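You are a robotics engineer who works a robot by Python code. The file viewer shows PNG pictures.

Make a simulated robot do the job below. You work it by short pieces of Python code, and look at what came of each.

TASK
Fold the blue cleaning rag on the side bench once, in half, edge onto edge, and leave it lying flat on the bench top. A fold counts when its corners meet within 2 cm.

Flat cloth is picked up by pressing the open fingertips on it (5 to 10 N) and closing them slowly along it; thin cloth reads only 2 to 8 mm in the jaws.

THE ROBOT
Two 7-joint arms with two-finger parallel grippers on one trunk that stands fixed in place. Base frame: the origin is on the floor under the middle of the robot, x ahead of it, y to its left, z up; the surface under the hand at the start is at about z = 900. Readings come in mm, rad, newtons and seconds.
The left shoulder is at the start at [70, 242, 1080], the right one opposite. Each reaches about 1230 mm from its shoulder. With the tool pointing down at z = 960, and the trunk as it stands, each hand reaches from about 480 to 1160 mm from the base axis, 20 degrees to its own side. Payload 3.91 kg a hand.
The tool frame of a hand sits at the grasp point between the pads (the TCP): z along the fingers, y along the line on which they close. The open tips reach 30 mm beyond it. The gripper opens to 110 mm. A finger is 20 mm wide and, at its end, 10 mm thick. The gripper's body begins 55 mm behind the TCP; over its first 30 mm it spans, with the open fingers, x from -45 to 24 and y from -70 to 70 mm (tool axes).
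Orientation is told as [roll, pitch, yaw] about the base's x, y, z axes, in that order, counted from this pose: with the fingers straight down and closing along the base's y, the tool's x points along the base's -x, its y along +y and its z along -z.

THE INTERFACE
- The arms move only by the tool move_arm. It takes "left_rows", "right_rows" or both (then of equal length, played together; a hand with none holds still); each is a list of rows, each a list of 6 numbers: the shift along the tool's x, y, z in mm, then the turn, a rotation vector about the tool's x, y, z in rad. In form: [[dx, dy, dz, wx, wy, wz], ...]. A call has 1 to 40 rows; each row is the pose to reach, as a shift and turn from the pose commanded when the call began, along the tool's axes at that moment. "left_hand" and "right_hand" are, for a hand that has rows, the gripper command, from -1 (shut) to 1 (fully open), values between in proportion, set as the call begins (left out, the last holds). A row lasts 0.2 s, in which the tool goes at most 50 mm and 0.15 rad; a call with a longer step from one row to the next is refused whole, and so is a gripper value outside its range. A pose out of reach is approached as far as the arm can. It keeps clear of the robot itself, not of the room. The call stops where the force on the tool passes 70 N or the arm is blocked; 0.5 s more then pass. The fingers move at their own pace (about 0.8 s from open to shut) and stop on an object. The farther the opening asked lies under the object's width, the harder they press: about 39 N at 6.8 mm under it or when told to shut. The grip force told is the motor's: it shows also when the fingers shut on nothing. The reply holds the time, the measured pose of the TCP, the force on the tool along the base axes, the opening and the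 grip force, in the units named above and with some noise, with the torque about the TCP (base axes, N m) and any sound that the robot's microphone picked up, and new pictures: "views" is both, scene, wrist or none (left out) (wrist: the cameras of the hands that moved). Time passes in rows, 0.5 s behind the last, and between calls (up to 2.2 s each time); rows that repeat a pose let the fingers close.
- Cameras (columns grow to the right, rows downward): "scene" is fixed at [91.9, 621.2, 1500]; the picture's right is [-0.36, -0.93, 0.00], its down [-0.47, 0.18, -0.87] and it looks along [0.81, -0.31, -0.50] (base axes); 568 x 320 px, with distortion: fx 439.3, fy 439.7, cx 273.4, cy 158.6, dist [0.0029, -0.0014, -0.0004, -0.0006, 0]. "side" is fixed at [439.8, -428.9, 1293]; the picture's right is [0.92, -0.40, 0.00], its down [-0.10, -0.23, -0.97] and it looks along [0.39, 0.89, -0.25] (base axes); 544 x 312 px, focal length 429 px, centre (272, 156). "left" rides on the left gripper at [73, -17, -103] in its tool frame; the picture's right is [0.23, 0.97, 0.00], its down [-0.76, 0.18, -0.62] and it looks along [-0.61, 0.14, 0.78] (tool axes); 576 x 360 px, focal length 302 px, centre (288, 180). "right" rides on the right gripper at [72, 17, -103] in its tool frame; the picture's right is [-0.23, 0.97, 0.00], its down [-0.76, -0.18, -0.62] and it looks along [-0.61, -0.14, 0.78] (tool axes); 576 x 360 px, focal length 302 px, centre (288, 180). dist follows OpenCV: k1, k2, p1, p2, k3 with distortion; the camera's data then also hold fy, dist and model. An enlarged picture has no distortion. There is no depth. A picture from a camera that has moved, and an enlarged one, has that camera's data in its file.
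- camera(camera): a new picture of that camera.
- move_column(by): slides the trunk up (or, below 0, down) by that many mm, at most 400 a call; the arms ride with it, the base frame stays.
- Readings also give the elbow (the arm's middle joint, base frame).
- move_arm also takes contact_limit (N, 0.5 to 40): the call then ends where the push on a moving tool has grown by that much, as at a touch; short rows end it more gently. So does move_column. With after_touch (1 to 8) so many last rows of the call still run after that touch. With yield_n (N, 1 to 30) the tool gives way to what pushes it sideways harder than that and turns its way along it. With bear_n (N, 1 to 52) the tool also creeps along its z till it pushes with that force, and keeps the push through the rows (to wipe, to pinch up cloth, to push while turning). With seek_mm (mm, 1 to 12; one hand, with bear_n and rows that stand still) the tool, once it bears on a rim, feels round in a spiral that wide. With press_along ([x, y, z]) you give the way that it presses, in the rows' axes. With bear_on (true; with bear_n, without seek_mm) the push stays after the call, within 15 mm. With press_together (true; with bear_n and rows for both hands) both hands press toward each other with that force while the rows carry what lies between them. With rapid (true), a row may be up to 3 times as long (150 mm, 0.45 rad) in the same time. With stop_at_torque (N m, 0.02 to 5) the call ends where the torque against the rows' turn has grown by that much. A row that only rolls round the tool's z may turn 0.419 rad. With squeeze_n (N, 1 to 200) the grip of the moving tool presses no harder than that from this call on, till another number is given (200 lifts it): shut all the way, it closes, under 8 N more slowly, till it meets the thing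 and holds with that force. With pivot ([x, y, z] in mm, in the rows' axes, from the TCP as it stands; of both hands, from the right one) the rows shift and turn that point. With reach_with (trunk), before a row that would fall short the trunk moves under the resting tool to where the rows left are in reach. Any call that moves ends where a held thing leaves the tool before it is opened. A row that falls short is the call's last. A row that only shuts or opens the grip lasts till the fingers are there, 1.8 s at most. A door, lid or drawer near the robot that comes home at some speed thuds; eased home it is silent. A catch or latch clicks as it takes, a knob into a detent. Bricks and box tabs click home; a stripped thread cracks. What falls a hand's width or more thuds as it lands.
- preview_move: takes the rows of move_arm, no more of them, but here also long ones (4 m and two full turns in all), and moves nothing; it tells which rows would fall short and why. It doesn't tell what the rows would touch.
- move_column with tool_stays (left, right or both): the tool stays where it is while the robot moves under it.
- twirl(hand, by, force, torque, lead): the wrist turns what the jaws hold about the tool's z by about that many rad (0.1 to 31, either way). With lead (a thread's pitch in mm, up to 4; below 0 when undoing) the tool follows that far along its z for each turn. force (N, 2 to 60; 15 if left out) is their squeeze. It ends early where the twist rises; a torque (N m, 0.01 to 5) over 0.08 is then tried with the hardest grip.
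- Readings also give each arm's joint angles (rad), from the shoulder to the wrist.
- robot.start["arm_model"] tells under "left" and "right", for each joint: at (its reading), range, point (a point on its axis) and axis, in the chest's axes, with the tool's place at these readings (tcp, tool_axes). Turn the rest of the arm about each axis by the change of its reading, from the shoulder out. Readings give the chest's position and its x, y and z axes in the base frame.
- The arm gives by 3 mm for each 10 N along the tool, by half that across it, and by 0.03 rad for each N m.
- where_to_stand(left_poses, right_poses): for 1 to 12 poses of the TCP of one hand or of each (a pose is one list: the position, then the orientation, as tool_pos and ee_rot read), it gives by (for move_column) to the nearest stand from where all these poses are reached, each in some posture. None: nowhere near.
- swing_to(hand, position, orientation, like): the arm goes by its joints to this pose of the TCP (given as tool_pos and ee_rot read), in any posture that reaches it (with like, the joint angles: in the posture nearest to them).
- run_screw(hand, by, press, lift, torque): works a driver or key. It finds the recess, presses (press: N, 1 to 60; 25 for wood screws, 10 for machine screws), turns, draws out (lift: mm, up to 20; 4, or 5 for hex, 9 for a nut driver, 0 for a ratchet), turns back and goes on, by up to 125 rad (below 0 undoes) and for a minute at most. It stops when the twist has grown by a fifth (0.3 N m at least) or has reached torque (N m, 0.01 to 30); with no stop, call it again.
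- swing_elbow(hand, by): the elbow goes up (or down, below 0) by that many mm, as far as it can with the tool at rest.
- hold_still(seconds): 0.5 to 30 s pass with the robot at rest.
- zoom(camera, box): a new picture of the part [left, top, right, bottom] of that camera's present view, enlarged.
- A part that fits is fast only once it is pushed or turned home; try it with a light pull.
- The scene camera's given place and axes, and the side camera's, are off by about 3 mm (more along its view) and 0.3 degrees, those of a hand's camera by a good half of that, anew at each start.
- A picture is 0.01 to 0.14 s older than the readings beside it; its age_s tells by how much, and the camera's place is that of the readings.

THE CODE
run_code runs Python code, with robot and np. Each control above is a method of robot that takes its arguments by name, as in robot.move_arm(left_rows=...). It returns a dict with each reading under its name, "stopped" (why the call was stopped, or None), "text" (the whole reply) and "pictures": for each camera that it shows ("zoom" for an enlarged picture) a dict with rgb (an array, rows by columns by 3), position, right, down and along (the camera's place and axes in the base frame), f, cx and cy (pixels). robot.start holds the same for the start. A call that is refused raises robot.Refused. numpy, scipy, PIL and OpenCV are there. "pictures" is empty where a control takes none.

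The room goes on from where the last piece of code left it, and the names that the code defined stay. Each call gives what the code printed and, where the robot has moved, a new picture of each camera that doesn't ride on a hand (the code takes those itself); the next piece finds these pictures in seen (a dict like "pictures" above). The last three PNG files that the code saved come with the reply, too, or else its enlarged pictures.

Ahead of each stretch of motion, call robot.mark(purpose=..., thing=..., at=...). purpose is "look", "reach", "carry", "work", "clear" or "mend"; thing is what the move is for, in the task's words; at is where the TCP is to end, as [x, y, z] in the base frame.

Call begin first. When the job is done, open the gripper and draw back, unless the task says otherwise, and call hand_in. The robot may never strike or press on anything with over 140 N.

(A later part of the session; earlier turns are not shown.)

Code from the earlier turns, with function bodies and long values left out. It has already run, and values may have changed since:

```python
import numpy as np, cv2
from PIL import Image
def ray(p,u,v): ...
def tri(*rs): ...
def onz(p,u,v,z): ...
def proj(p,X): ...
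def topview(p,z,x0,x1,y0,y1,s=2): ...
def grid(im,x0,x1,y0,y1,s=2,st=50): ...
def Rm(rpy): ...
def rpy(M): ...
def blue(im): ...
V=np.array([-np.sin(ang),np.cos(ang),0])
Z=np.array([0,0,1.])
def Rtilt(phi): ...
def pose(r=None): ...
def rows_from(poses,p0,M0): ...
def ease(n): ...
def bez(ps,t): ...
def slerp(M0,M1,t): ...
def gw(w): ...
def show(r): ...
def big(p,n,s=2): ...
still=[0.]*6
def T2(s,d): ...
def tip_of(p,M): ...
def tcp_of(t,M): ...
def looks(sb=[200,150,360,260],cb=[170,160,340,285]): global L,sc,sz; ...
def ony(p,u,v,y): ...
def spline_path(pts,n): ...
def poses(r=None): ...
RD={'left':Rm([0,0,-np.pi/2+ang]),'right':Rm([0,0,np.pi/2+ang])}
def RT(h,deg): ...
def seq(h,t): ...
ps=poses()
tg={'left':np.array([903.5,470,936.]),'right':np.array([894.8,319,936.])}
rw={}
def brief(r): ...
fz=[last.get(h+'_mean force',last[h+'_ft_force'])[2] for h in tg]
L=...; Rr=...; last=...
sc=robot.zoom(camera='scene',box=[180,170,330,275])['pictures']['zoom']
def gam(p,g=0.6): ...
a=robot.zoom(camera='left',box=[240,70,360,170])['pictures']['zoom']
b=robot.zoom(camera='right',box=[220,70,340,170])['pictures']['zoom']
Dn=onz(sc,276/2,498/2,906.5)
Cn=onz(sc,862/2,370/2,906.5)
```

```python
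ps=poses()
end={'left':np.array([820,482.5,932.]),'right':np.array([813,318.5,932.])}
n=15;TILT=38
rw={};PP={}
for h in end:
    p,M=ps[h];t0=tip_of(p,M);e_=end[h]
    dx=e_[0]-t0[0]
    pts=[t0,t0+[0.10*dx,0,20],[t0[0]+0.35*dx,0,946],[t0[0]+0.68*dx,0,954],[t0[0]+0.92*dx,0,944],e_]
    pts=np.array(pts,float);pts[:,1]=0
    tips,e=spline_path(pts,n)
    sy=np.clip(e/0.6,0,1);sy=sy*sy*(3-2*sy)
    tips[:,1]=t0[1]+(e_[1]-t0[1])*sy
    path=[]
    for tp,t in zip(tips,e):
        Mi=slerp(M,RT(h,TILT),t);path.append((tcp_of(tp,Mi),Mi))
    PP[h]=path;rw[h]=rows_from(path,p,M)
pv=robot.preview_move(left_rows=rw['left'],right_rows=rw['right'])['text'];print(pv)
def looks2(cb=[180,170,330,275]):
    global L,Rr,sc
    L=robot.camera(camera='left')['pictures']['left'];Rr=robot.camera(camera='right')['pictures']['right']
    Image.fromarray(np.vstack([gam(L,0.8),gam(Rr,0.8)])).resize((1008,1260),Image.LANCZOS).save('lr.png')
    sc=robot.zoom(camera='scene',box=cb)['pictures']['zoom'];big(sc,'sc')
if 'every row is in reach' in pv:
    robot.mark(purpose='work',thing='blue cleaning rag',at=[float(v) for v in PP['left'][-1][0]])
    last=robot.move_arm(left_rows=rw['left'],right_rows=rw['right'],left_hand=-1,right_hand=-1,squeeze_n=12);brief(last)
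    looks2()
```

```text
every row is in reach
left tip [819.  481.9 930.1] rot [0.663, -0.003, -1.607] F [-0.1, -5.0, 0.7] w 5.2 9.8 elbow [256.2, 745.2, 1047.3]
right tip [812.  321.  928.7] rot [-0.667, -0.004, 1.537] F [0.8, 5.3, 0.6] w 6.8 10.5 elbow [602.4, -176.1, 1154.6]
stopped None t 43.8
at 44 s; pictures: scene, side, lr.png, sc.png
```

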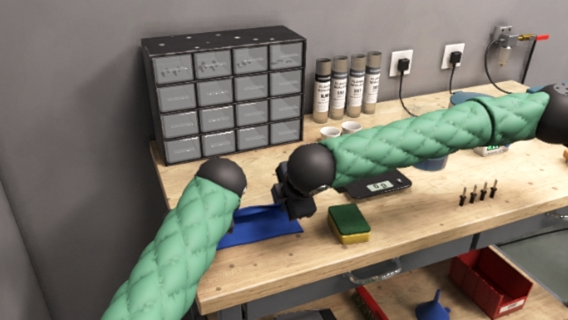

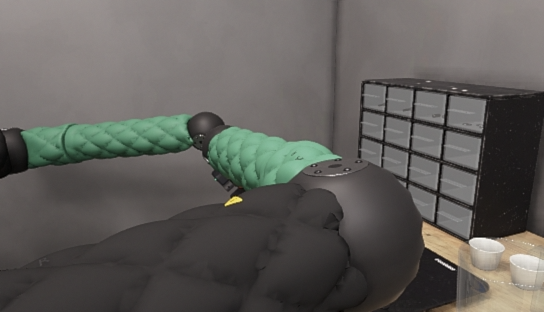

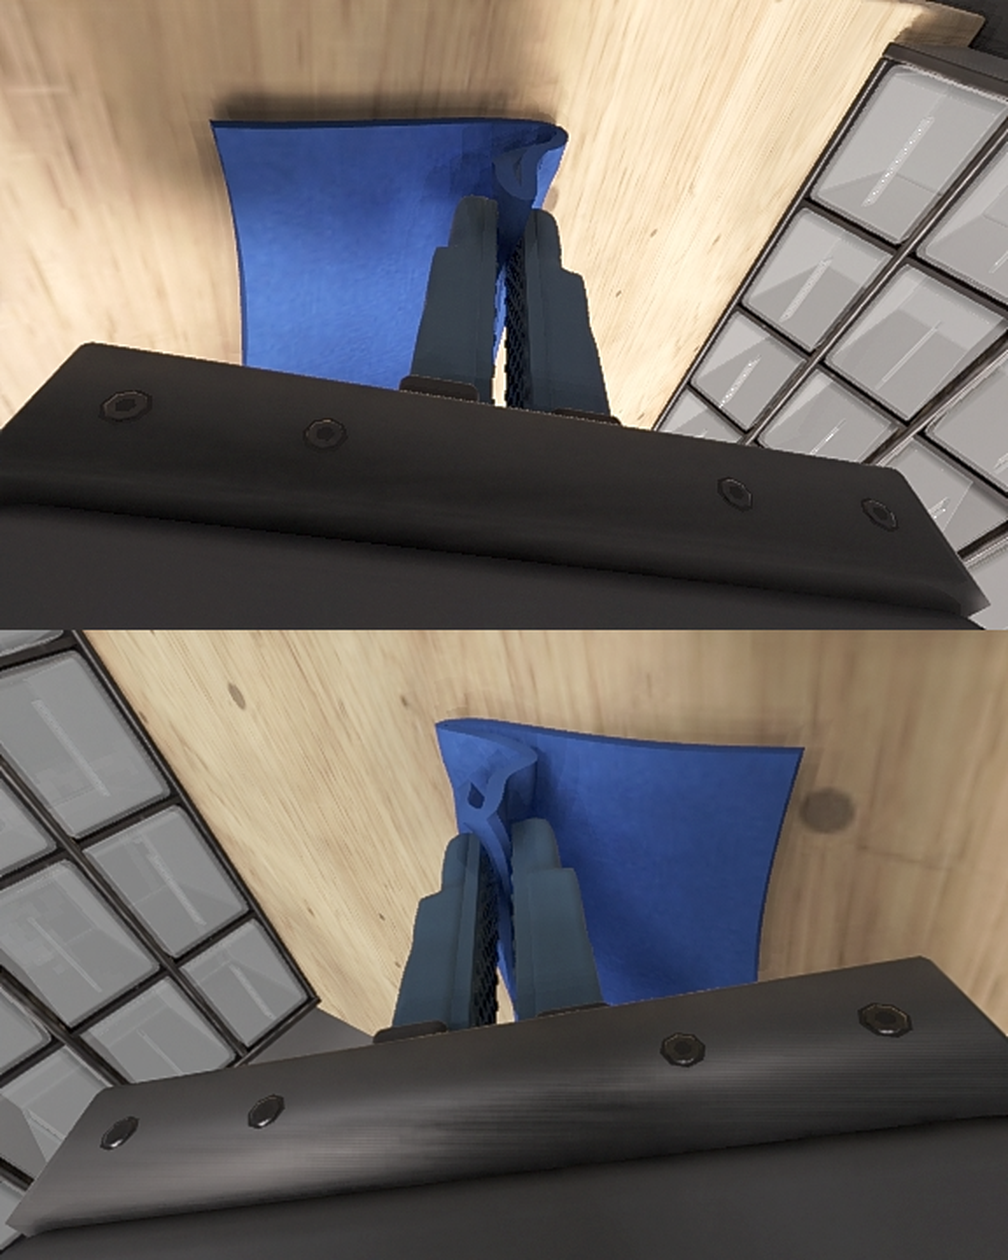

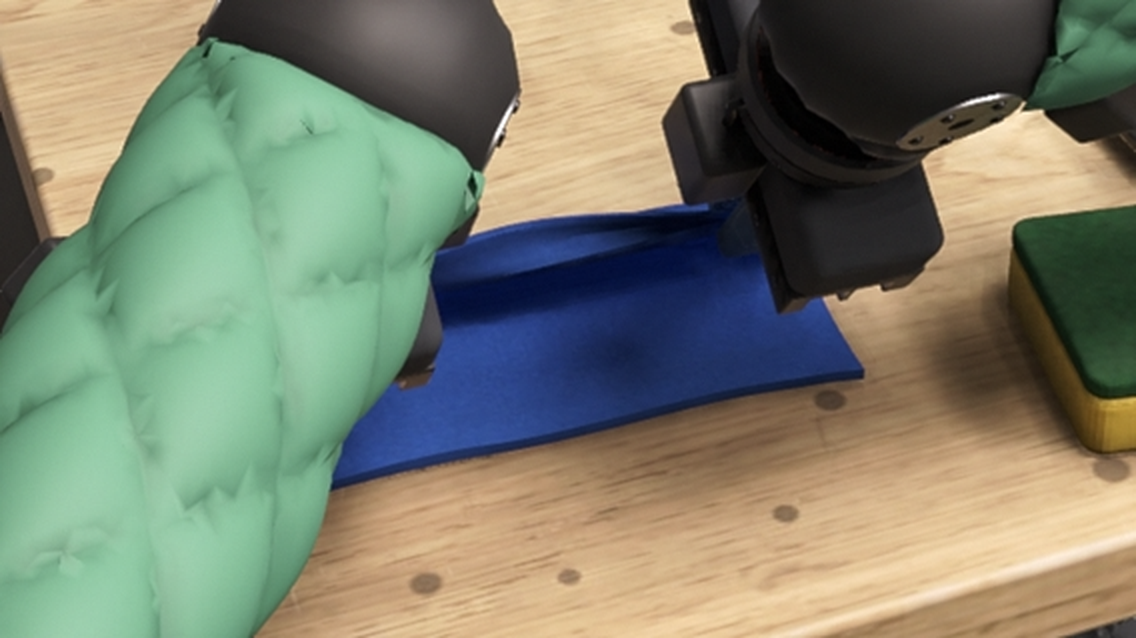

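```python
a=robot.zoom(camera='left',box=[230,55,370,165])['pictures']['zoom']
b=robot.zoom(camera='right',box=[220,35,360,145])['pictures']['zoom']
Image.fromarray(np.vstack([gam(a,0.55),gam(b,0.55)])).resize((1008,1260),Image.LANCZOS).save('lr.png')
s2=robot.zoom(camera='scene',box=[225,190,320,245])['pictures']['zoom'];Image.fromarray(gam(s2,0.6)).resize((1136,638),Image.LANCZOS).save('sc.png')
k=1008/576
print('D',onz(L,213/k,125/k,904).round(1),'crease L',onz(L,567/k,134/k,908).round(1))
print('C',onz(Rr,802/k,(751-630)/k,904).round(1),'crease R',onz(Rr,437/k,(726-630)/k,908).round(1))
```

```text
D [752.6 502.6 904. ] crease L [858.9 494.1 908. ]
C [743.1 299.8 904. ] crease R [845.5 289.6 908. ]
at 44 s; pictures: lr.png, sc.png
```

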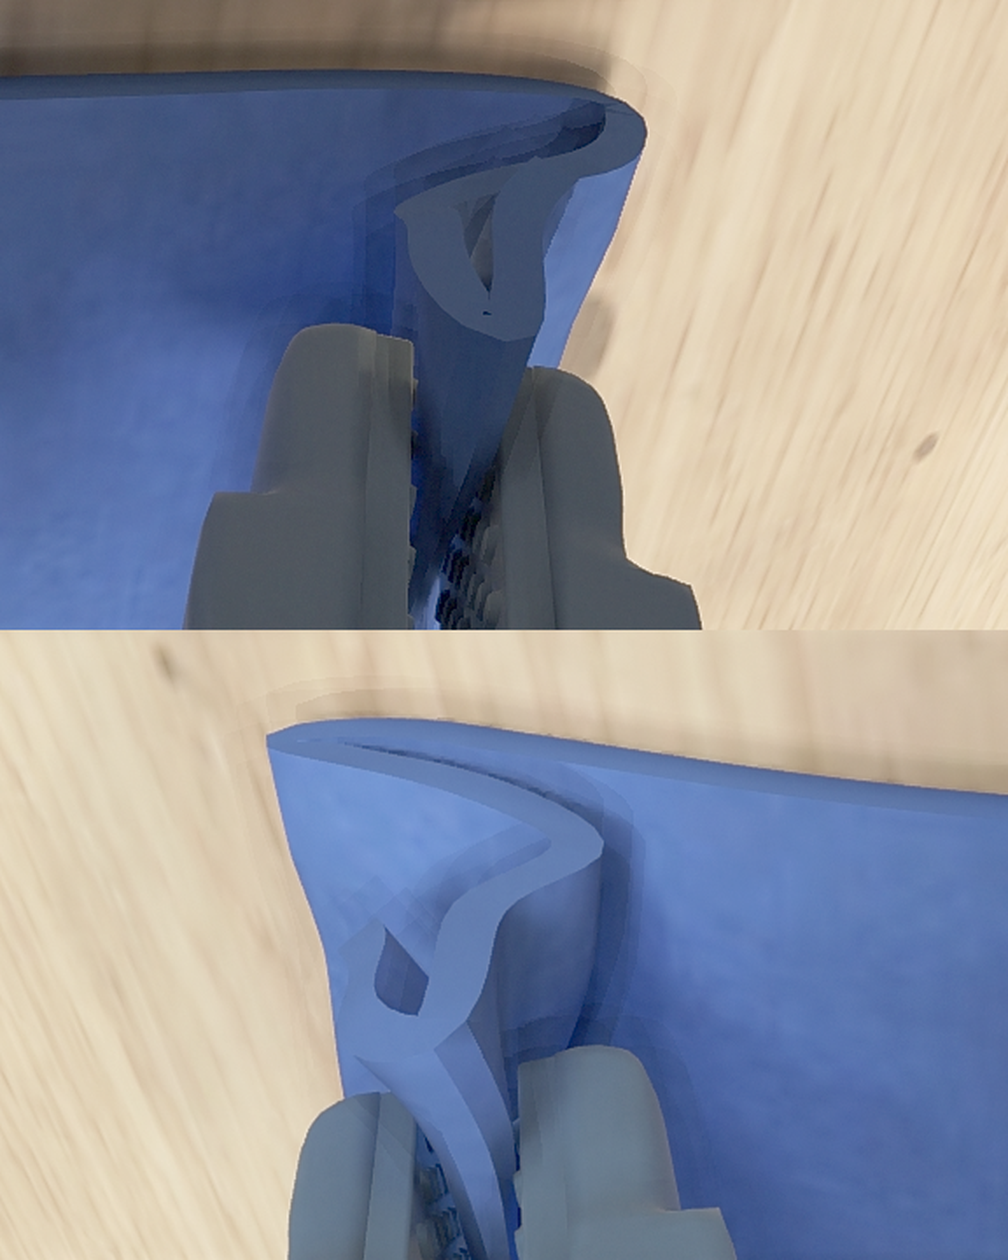

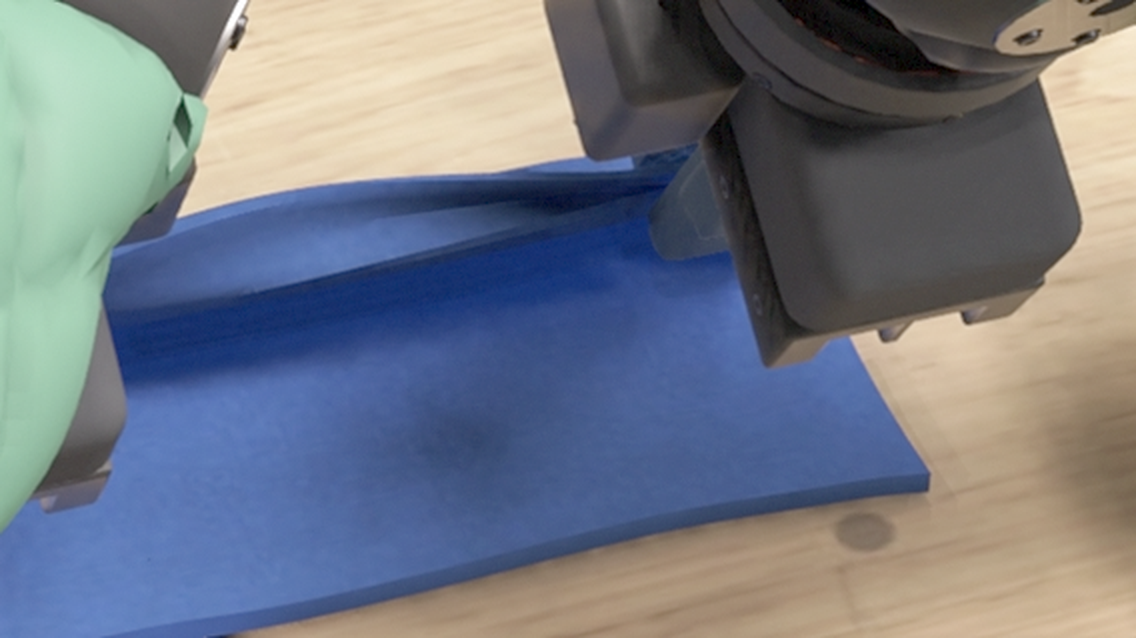

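```python
k=1008/576
print(b['position'],a['position'])
for y in (292,300,306):
    print('right y',y,[tuple(ony(b,u/k,(v-630)/k,y)[[0,2]].round().astype(int).tolist()) for u,v in [(268,740),(420,768),(520,800),(590,848),(475,905),(460,1000),(400,1040),(350,990),(375,930)]])
for y in (492,498,503):
    print('left y',y,[tuple(ony(a,u/k,v/k,y)[[0,2]].round().astype(int).tolist()) for u,v in [(645,135),(560,165),(480,183),(410,212),(450,280),(510,325),(520,220),(555,175)]])
for h,pic,off in (('left',a,0),('right',b,630)):
    p,M=poses()[h];print(h,tip_of(p,M))
```

```text
[ 713.8  250.6 1022.6] [ 725.4  555.6 1024.5]
right y 292 [(855, 900), (826, 909), (809, 917), (795, 926), (798, 936), (789, 949), (789, 954), (799, 949), (804, 940)]
right y 300 [(883, 876), (848, 887), (827, 896), (811, 907), (815, 919), (803, 935), (804, 941), (815, 935), (822, 924)]
right y 306 [(903, 858), (864, 871), (841, 881), (823, 893), (827, 906), (814, 924), (815, 931), (828, 924), (835, 912)]
left y 492 [(862, 906), (846, 910), (835, 912), (824, 915), (819, 927), (819, 935), (833, 919), (844, 912)]
left y 498 [(849, 918), (835, 921), (824, 923), (814, 926), (810, 936), (810, 943), (823, 929), (833, 923)]
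left y 503 [(838, 927), (825, 930), (816, 931), (807, 934), (803, 944), (803, 950), (815, 938), (823, 932)]
left [819.04985504 481.86077565 930.05562654]
right [811.95153976 320.96712263 928.72975575]
at 44 s; pictures: none, as the robot has not moved
```

```python
ps=poses()
dl={'left':np.array([-7,-2.,0]),'right':np.array([-18,3.,1])}
for h in dl:
    p,M=ps[h];t0=tip_of(p,M);path=[]
    for t in ease(5):
        Mi=slerp(M,RT(h,44),t);path.append((tcp_of(t0+dl[h]*t,Mi),Mi))
    PP[h]=path;rw[h]=rows_from(path,p,M)
robot.mark(purpose='work',thing='blue cleaning rag',at=[float(v) for v in PP['left'][-1][0]])
last=robot.move_arm(left_rows=rw['left'],right_rows=rw['right']);brief(last)
looks2([200,185,320,260])
a=robot.zoom(camera='left',box=[200,45,380,165])['pictures']['zoom']
b=robot.zoom(camera='right',box=[200,30,380,150])['pictures']['zoom']
Image.fromarray(np.vstack([gam(a,0.55),gam(b,0.55)])).resize((1008,1260),Image.LANCZOS).save('lr2.png')
```

```text
left tip [813.1 480.4 929.2] rot [0.77, 0.0, -1.601] F [-0.4, -3.1, 1.0] w 5.2 10.1 elbow [236.3, 754.3, 1049.5]
right tip [795.4 322.7 929.5] rot [-0.766, 0.004, 1.539] F [0.3, 3.6, -0.1] w 6.7 10.7 elbow [604.3, -174.4, 1158.6]
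stopped None t 45.1
at 45 s; pictures: scene, side, lr.png, sc.png, lr2.png
```

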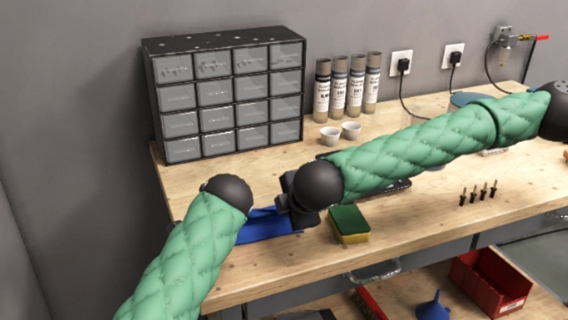

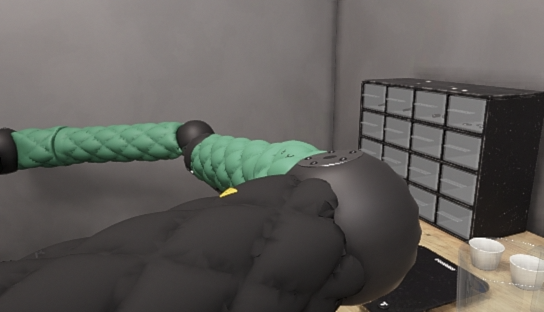

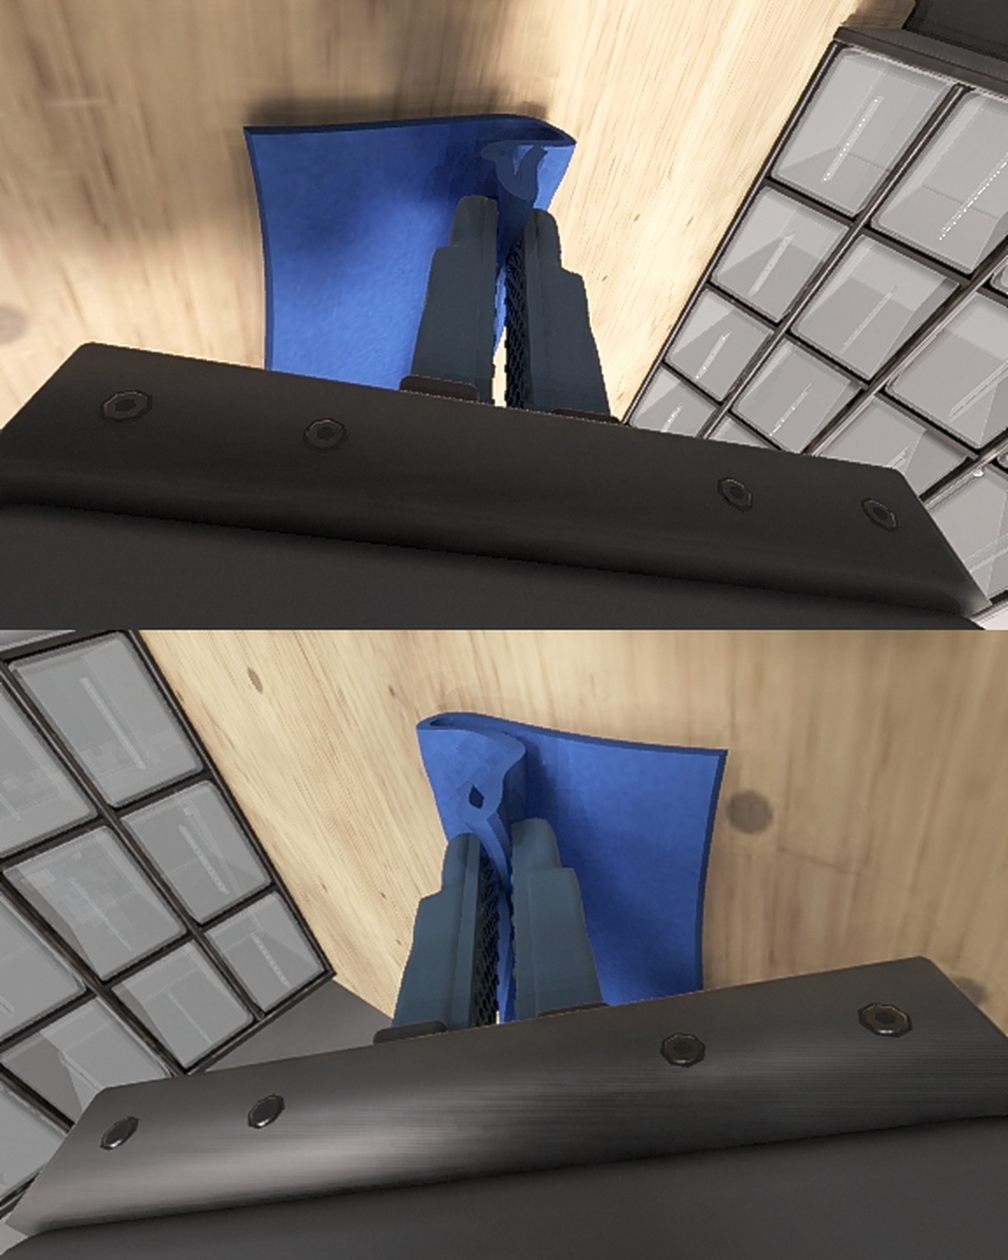

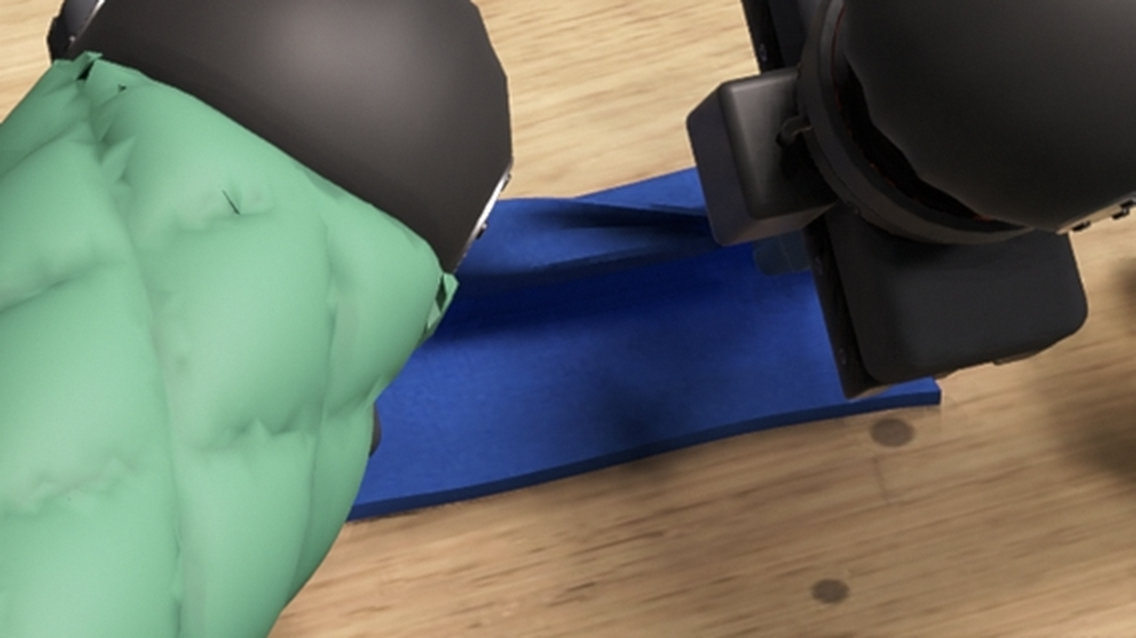

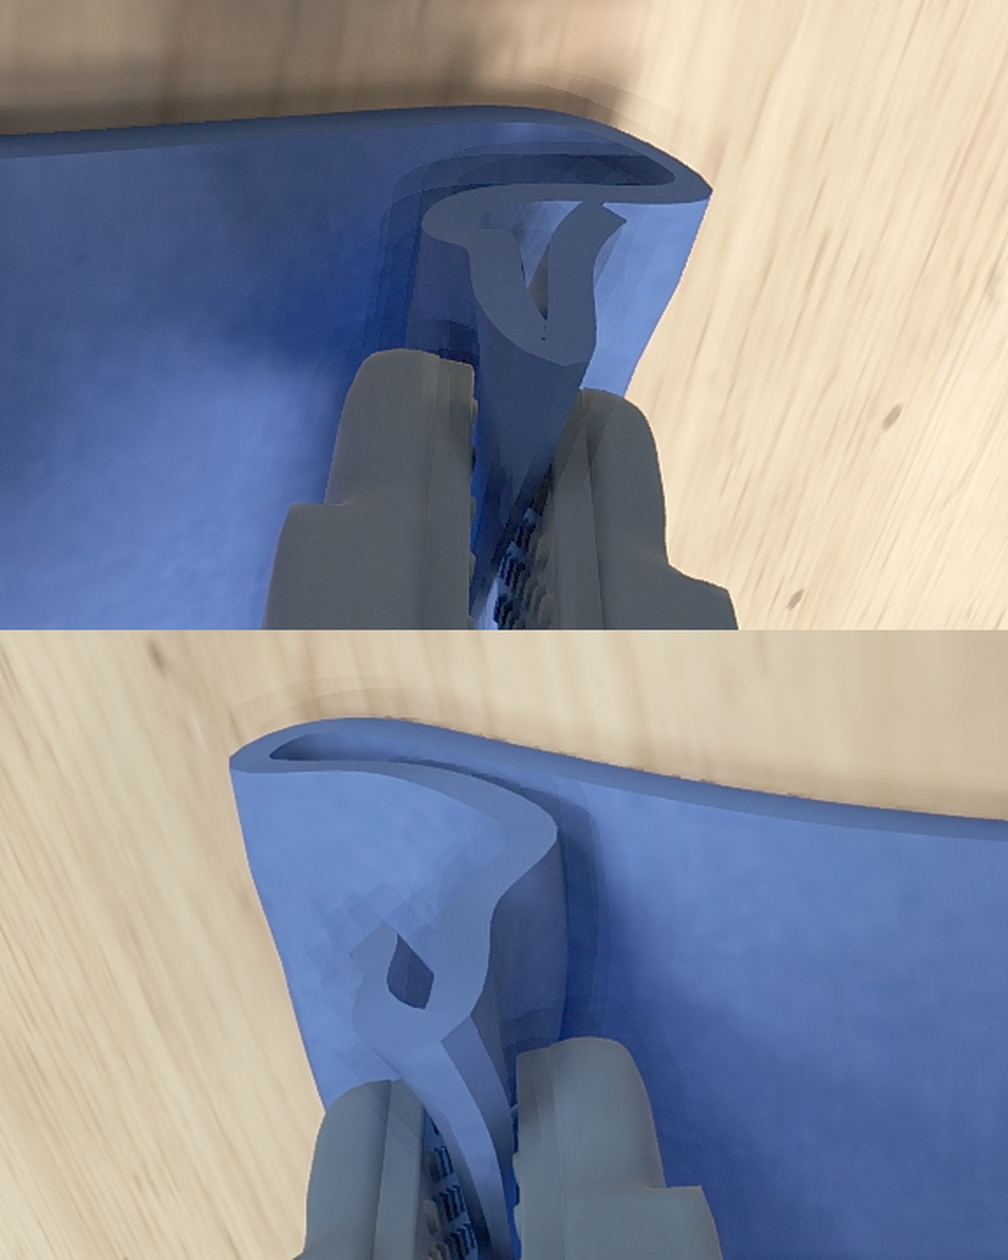

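```python
print('D',onz(L,246/k,130/k,904).round(1),'C',onz(Rr,725/k,(754-630)/k,904).round(1))
for z in (908,912,916):
    print(z,'crease L',onz(a,712/k,191/k,z).round(1),'crease R',onz(b,230/k,(762-630)/k,z).round(1))
print('bottom L',[onz(a,u/k,v/k,900).round(1) for u,v in [(200,122),(450,105),(540,107)]])
print('bottom R',[onz(b,u/k,(v-630)/k,900).round(1) for u,v in [(800,795),(500,740),(370,716)]])
print('crease, scene',[onz(sc,u/2,v/2,915).round(1) for u,v in [(695,167),(580,197)]])
```

```text
D [752.1 504.6 904. ] C [740.4 299.2 904. ]
908 crease L [864.8 489.  908. ] crease R [844.9 292.6 908. ]
912 crease L [858.7 491.6 912. ] crease R [838.8 291.1 912. ]
916 crease L [852.7 494.1 916. ] crease R [832.8 289.5 916. ]
bottom L [array([795.5, 500.9, 900. ]), array([826.5, 499.6, 900. ]), array([840.2, 498.1, 900. ])]
bottom R [array([774.1, 297.9, 900. ]), array([809.6, 293.2, 900. ]), array([828.5, 290.6, 900. ])]
crease, scene [array([840. , 326.5, 915. ]), array([838.6, 359.4, 915. ])]
at 45 s; pictures: none, as the robot has not moved
```

```python
ps=poses()
for h,s in (('left',-1),('right',1)):
    p,M=ps[h]
    rw[h]=rows_from([(p+V*s*2.5*t+Z*3*t,M) for t in (0.5,1)],p,M)
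last=robot.move_arm(left_rows=rw['left'],right_rows=rw['right']);brief(last)
robot.mark(purpose='clear',thing='blue cleaning rag',at=[float(v) for v in poses()['left'][0]])
last=robot.move_arm(left_rows=[still]*2,right_rows=[still]*2,left_hand=gw(48),right_hand=gw(48));brief(last)
looks2([200,185,320,260])
```

```text
left tip [812.5 479.  932.2] rot [0.771, 0.002, -1.599] F [-0.2, -0.2, 0.1] w 5.2 9.3 elbow [236.3, 754.3, 1049.5]
right tip [794.4 324.5 932.5] rot [-0.766, 0.006, 1.538] F [1.1, 0.9, -0.3] w 6.7 10.0 elbow [604.2, -170.9, 1162.5]
stopped None t 45.9
left tip [812.1 478.8 932.4] rot [0.767, 0.005, -1.598] F [-0.23, -0.07, 0.04] w 47.9 0.1 elbow [236.4, 757.1, 1048.3]
right tip [795.  324.9 932.8] rot [-0.76, 0.008, 1.541] F [0.13, 0.42, 0.12] w 47.6 0.0 elbow [604.2, -170.9, 1162.5]
stopped None t 47.1
at 47 s; pictures: scene, side, lr.png, sc.png
```

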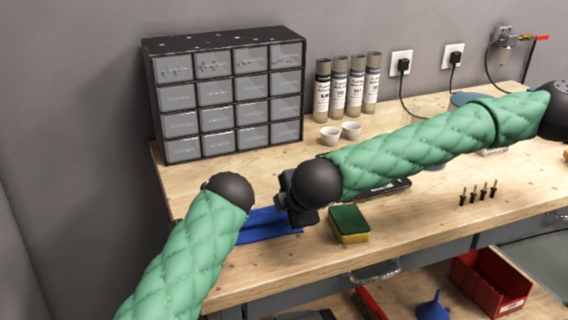

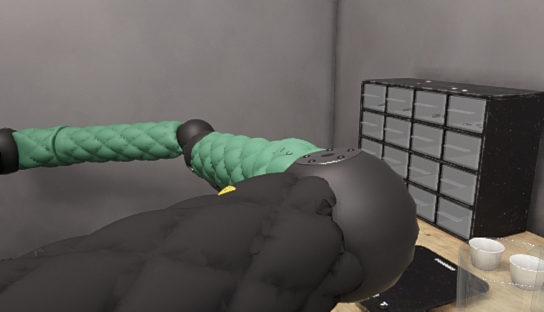

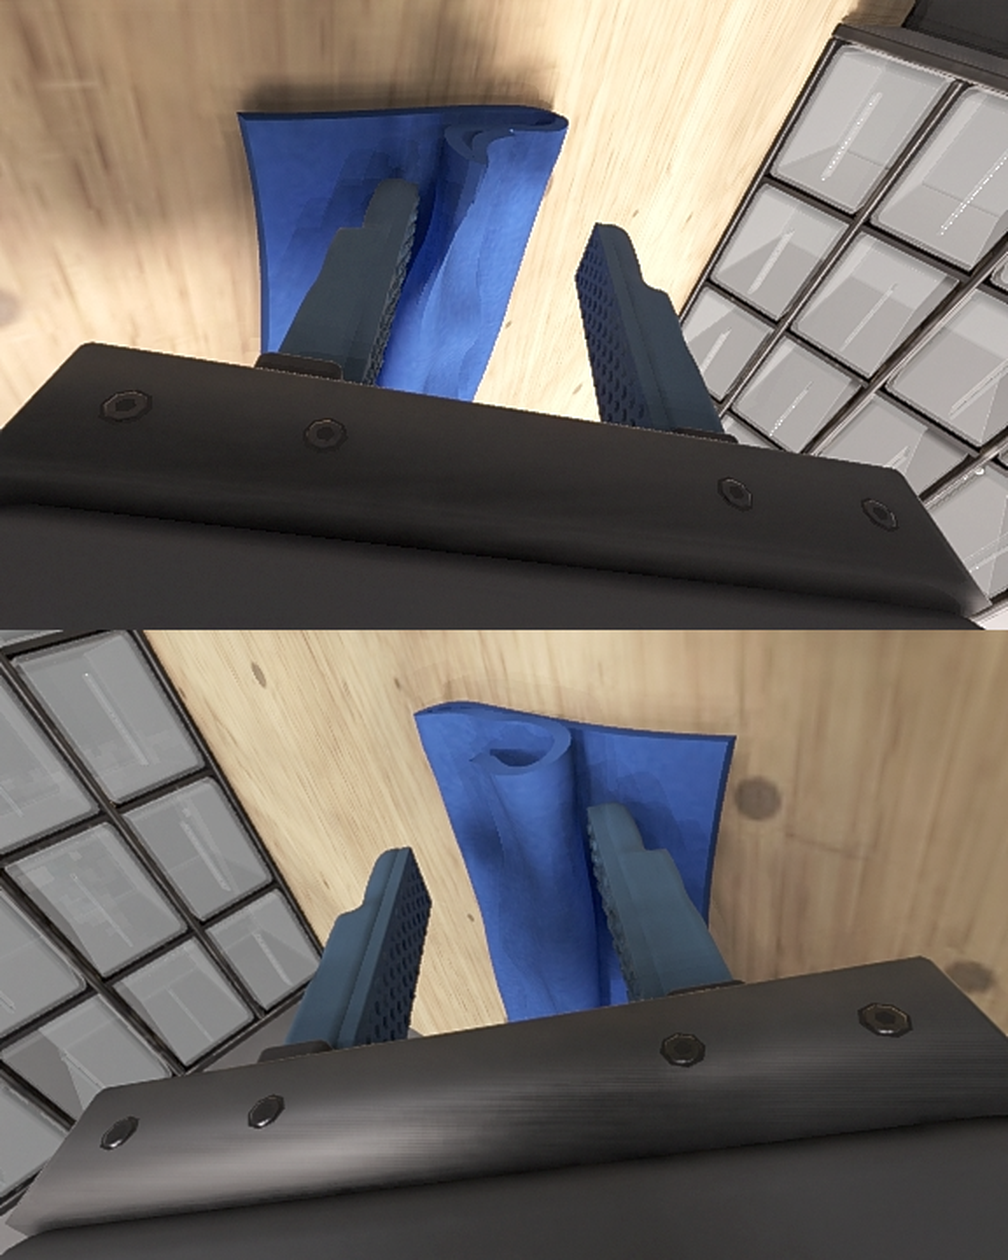

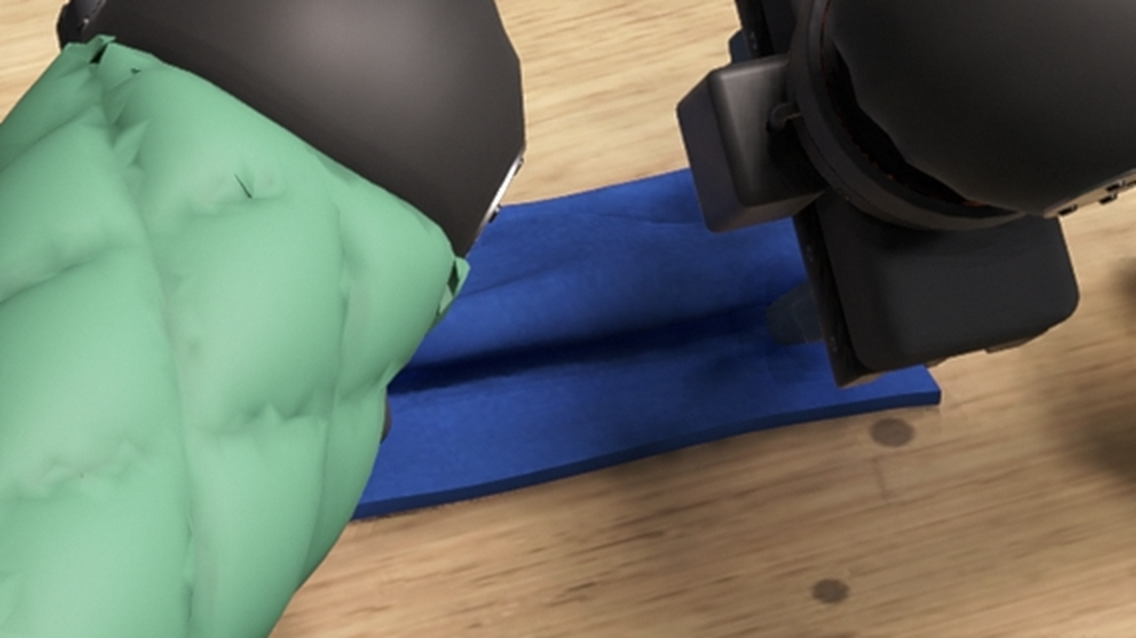

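```python
a=robot.zoom(camera='left',box=[215,45,345,126])['pictures']['zoom']
b=robot.zoom(camera='right',box=[225,25,355,106])['pictures']['zoom']
Image.fromarray(np.vstack([gam(a,0.55),gam(b,0.55)])).resize((1008,1260),Image.LANCZOS).save('lr2.png')
a2=robot.zoom(camera='left',box=[130,50,380,240])['pictures']['zoom']
b2=robot.zoom(camera='right',box=[190,30,460,230])['pictures']['zoom']
def enh(p):
    f=p['rgb'][...,2].astype('u1');return cv2.createCLAHE(4,(4,4)).apply(f)
Image.fromarray(np.vstack([enh(a2),enh(b2)])).resize((1008,1260),Image.LANCZOS).save('lr3.png')
```

```text
at 47 s; pictures: lr2.png, lr3.png
```

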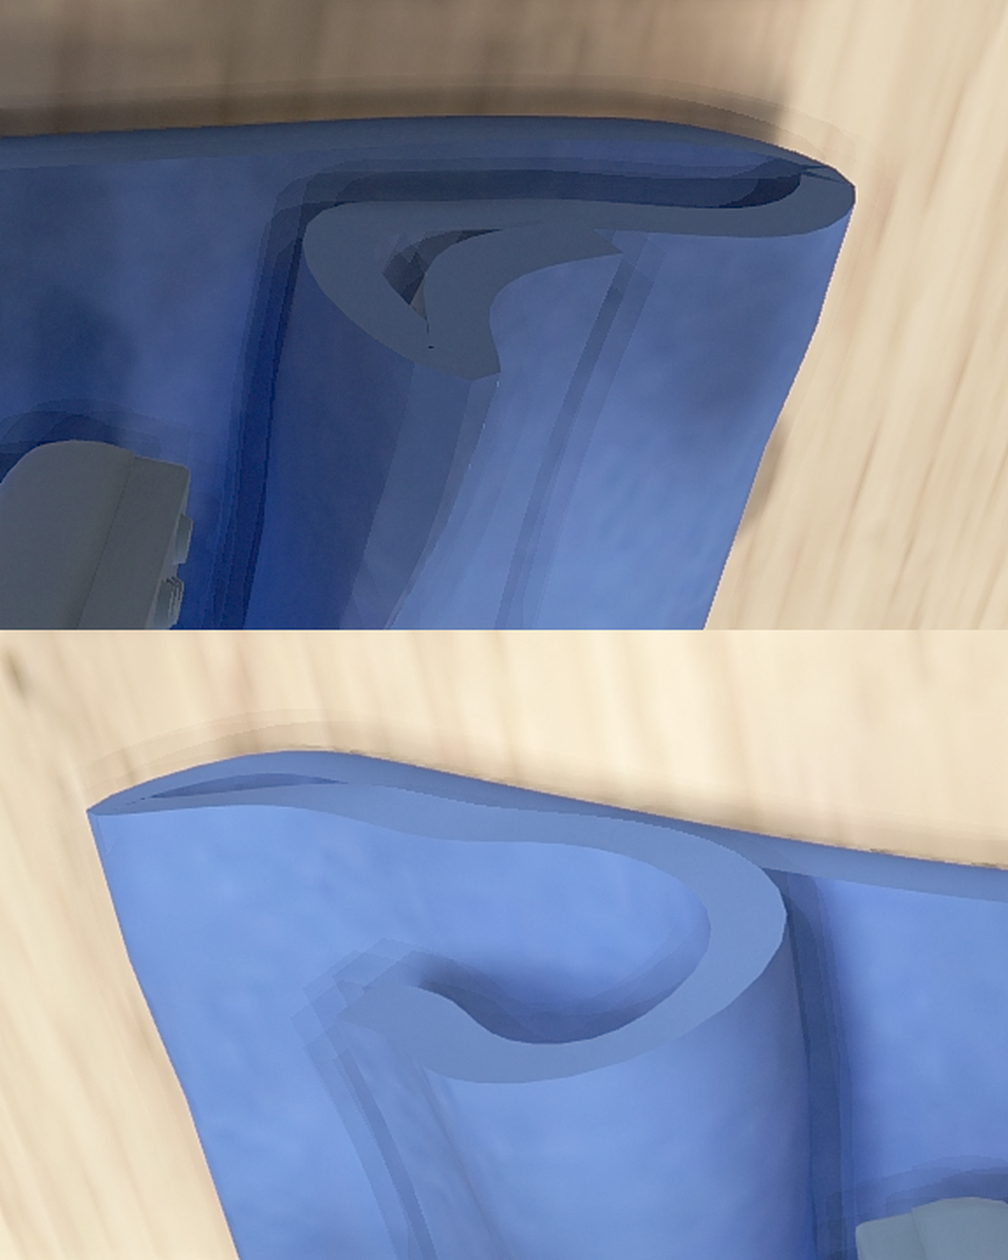

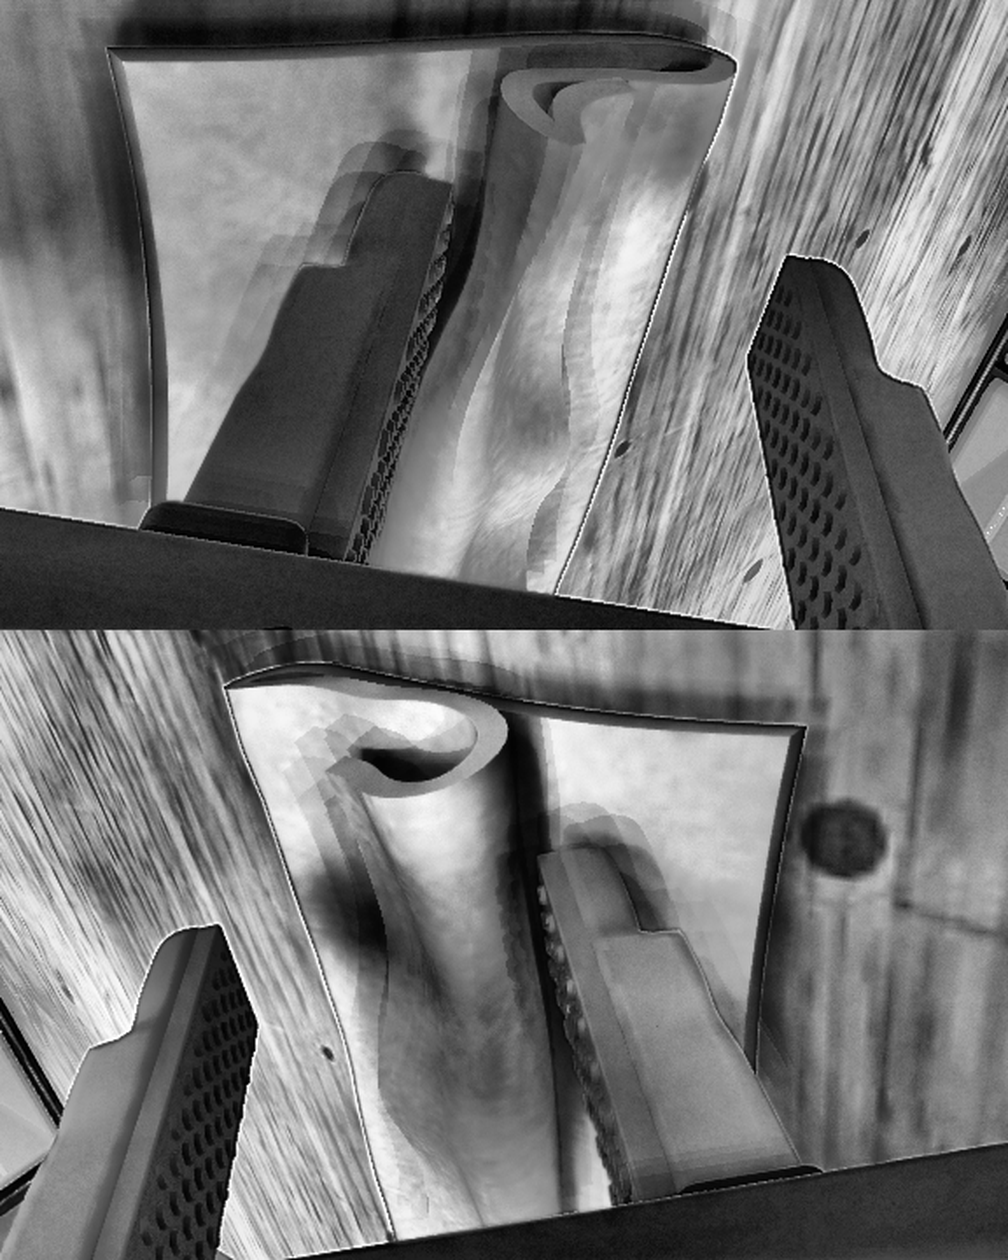

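```python
for nm,q,zs in [('crease',(855,190),(908,912)),('roll front',(305,245),(910,914)),('roll top',(498,375),(922,926,930)),('hem',(620,253),(912,916,920)),('mid layer',(700,236),(910,914))]:
    print('L',nm,[onz(a,q[0]/k,q[1]/k,z).round(0).tolist() for z in zs])
for nm,q,zs in [('crease',(88,810),(908,912)),('roll front',(787,915),(910,914)),('roll top',(540,1080),(918,922,926)),('hem',(338,1020),(912,916,920)),('mid layer',(450,840),(908,912))]:
    print('R',nm,[onz(b,q[0]/k,(q[1]-630)/k,z).round(0).tolist() for z in zs])
for z in (913,917):
    print('hem line L',z,[onz(a2,u/k,v/k,z).round(0).tolist() for u,v in [(632,92),(590,190),(568,290),(565,380),(570,440),(535,520),(528,580)]])
    print('hem line R',z,[onz(b2,u/k,(v-630)/k,z).round(0).tolist() for u,v in [(328,768),(360,840),(385,930),(382,1020),(380,1090),(415,1150),(450,1220)]])
print('crease line L',[onz(a2,u/k,v/k,912).round(0).tolist() for u,v in [(735,66),(690,215),(650,330),(610,450),(558,592)]])
print('crease line R',[onz(b2,u/k,(v-630)/k,912).round(0).tolist() for u,v in [(226,686),(265,810),(310,930),(355,1080),(392,1235)]])
print('roll front, scene',[onz(sc,u/2,v/2,912).round(0).tolist() for u,v in [(400,385),(580,345),(760,308)]])
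print('D',onz(a2,110/k,55/k,904).round(1),'C',onz(b2,800/k,(733-630)/k,904).round(1))
```

```text
L crease [[861.0, 494.0, 908.0], [856.0, 497.0, 912.0]]
L roll front [[804.0, 497.0, 910.0], [800.0, 500.0, 914.0]]
L roll top [[810.0, 493.0, 922.0], [806.0, 496.0, 926.0], [801.0, 498.0, 930.0]]
L hem [[831.0, 495.0, 912.0], [826.0, 497.0, 916.0], [821.0, 499.0, 920.0]]
L mid layer [[841.0, 494.0, 910.0], [836.0, 496.0, 914.0]]
R crease [[851.0, 290.0, 908.0], [845.0, 289.0, 912.0]]
R roll front [[782.0, 296.0, 910.0], [778.0, 295.0, 914.0]]
R roll top [[797.0, 304.0, 918.0], [793.0, 302.0, 922.0], [788.0, 300.0, 926.0]]
R hem [[823.0, 304.0, 912.0], [818.0, 302.0, 916.0], [813.0, 300.0, 920.0]]
R mid layer [[811.0, 293.0, 908.0], [807.0, 291.0, 912.0]]
hem line L 913 [[828.0, 495.0, 913.0], [823.0, 479.0, 913.0], [823.0, 459.0, 913.0], [828.0, 437.0, 913.0], [833.0, 419.0, 913.0], [828.0, 397.0, 913.0], [830.0, 376.0, 913.0]]
hem line R 913 [[821.0, 302.0, 913.0], [818.0, 315.0, 913.0], [818.0, 334.0, 913.0], [827.0, 357.0, 913.0], [835.0, 379.0, 913.0], [829.0, 394.0, 913.0], [824.0, 415.0, 913.0]]
hem line L 917 [[824.0, 497.0, 917.0], [819.0, 482.0, 917.0], [819.0, 463.0, 917.0], [823.0, 441.0, 917.0], [829.0, 424.0, 917.0], [823.0, 403.0, 917.0], [825.0, 383.0, 917.0]]
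hem line R 917 [[816.0, 300.0, 917.0], [813.0, 313.0, 917.0], [813.0, 331.0, 917.0], [821.0, 353.0, 917.0], [830.0, 374.0, 917.0], [824.0, 389.0, 917.0], [818.0, 409.0, 917.0]]
crease line L [[855.0, 496.0, 912.0], [855.0, 467.0, 912.0], [852.0, 440.0, 912.0], [849.0, 408.0, 912.0], [844.0, 362.0, 912.0]]
crease line R [[844.0, 289.0, 912.0], [845.0, 312.0, 912.0], [843.0, 339.0, 912.0], [845.0, 380.0, 912.0], [852.0, 437.0, 912.0]]
roll front, scene [[786.0, 425.0, 912.0], [785.0, 379.0, 912.0], [782.0, 332.0, 912.0]]
D [751.5 504.6 904. ] C [742.2 298.1 904. ]
at 47 s; pictures: none, as the robot has not moved
```

```python
ps=poses()
hv={'left':np.array([793,469,938.]),'right':np.array([788,330,938.])}
for h in hv:
    p,M=ps[h];t0=tip_of(p,M);path=[]
    for t in ease(9):
        Mi=slerp(M,RD[h],t);path.append((tcp_of(t0+(hv[h]-t0)*t,Mi),Mi))
    PP[h]=path;rw[h]=rows_from(path,p,M)
pv=robot.preview_move(left_rows=rw['left'],right_rows=rw['right'])['text'];print(pv)
if 'every row is in reach' in pv:
    robot.mark(purpose='mend',thing='blue cleaning rag',at=[793.,469.,940.])
    last=robot.move_arm(left_rows=rw['left'],right_rows=rw['right']);brief(last)
    looks2([200,185,320,260])
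    Image.fromarray(np.vstack([enh(L),enh(Rr)])).resize((1008,1260),Image.LANCZOS).save('lr3.png')
```

```text
every row is in reach
left tip [794.1 469.4 938. ] rot [0.001, 0.001, -1.607] F [-0.1, -0.7, 0.0] w 47.9 0.1 elbow [354.7, 701.8, 1061.0]
right tip [787.6 330.7 937.6] rot [-0.006, -0.008, 1.537] F [0.2, 0.1, 0.4] w 47.6 0.0 elbow [601.8, -143.5, 1111.8]
stopped None t 49.5
at 50 s; pictures: scene, side, lr.png, sc.png, lr3.png
```

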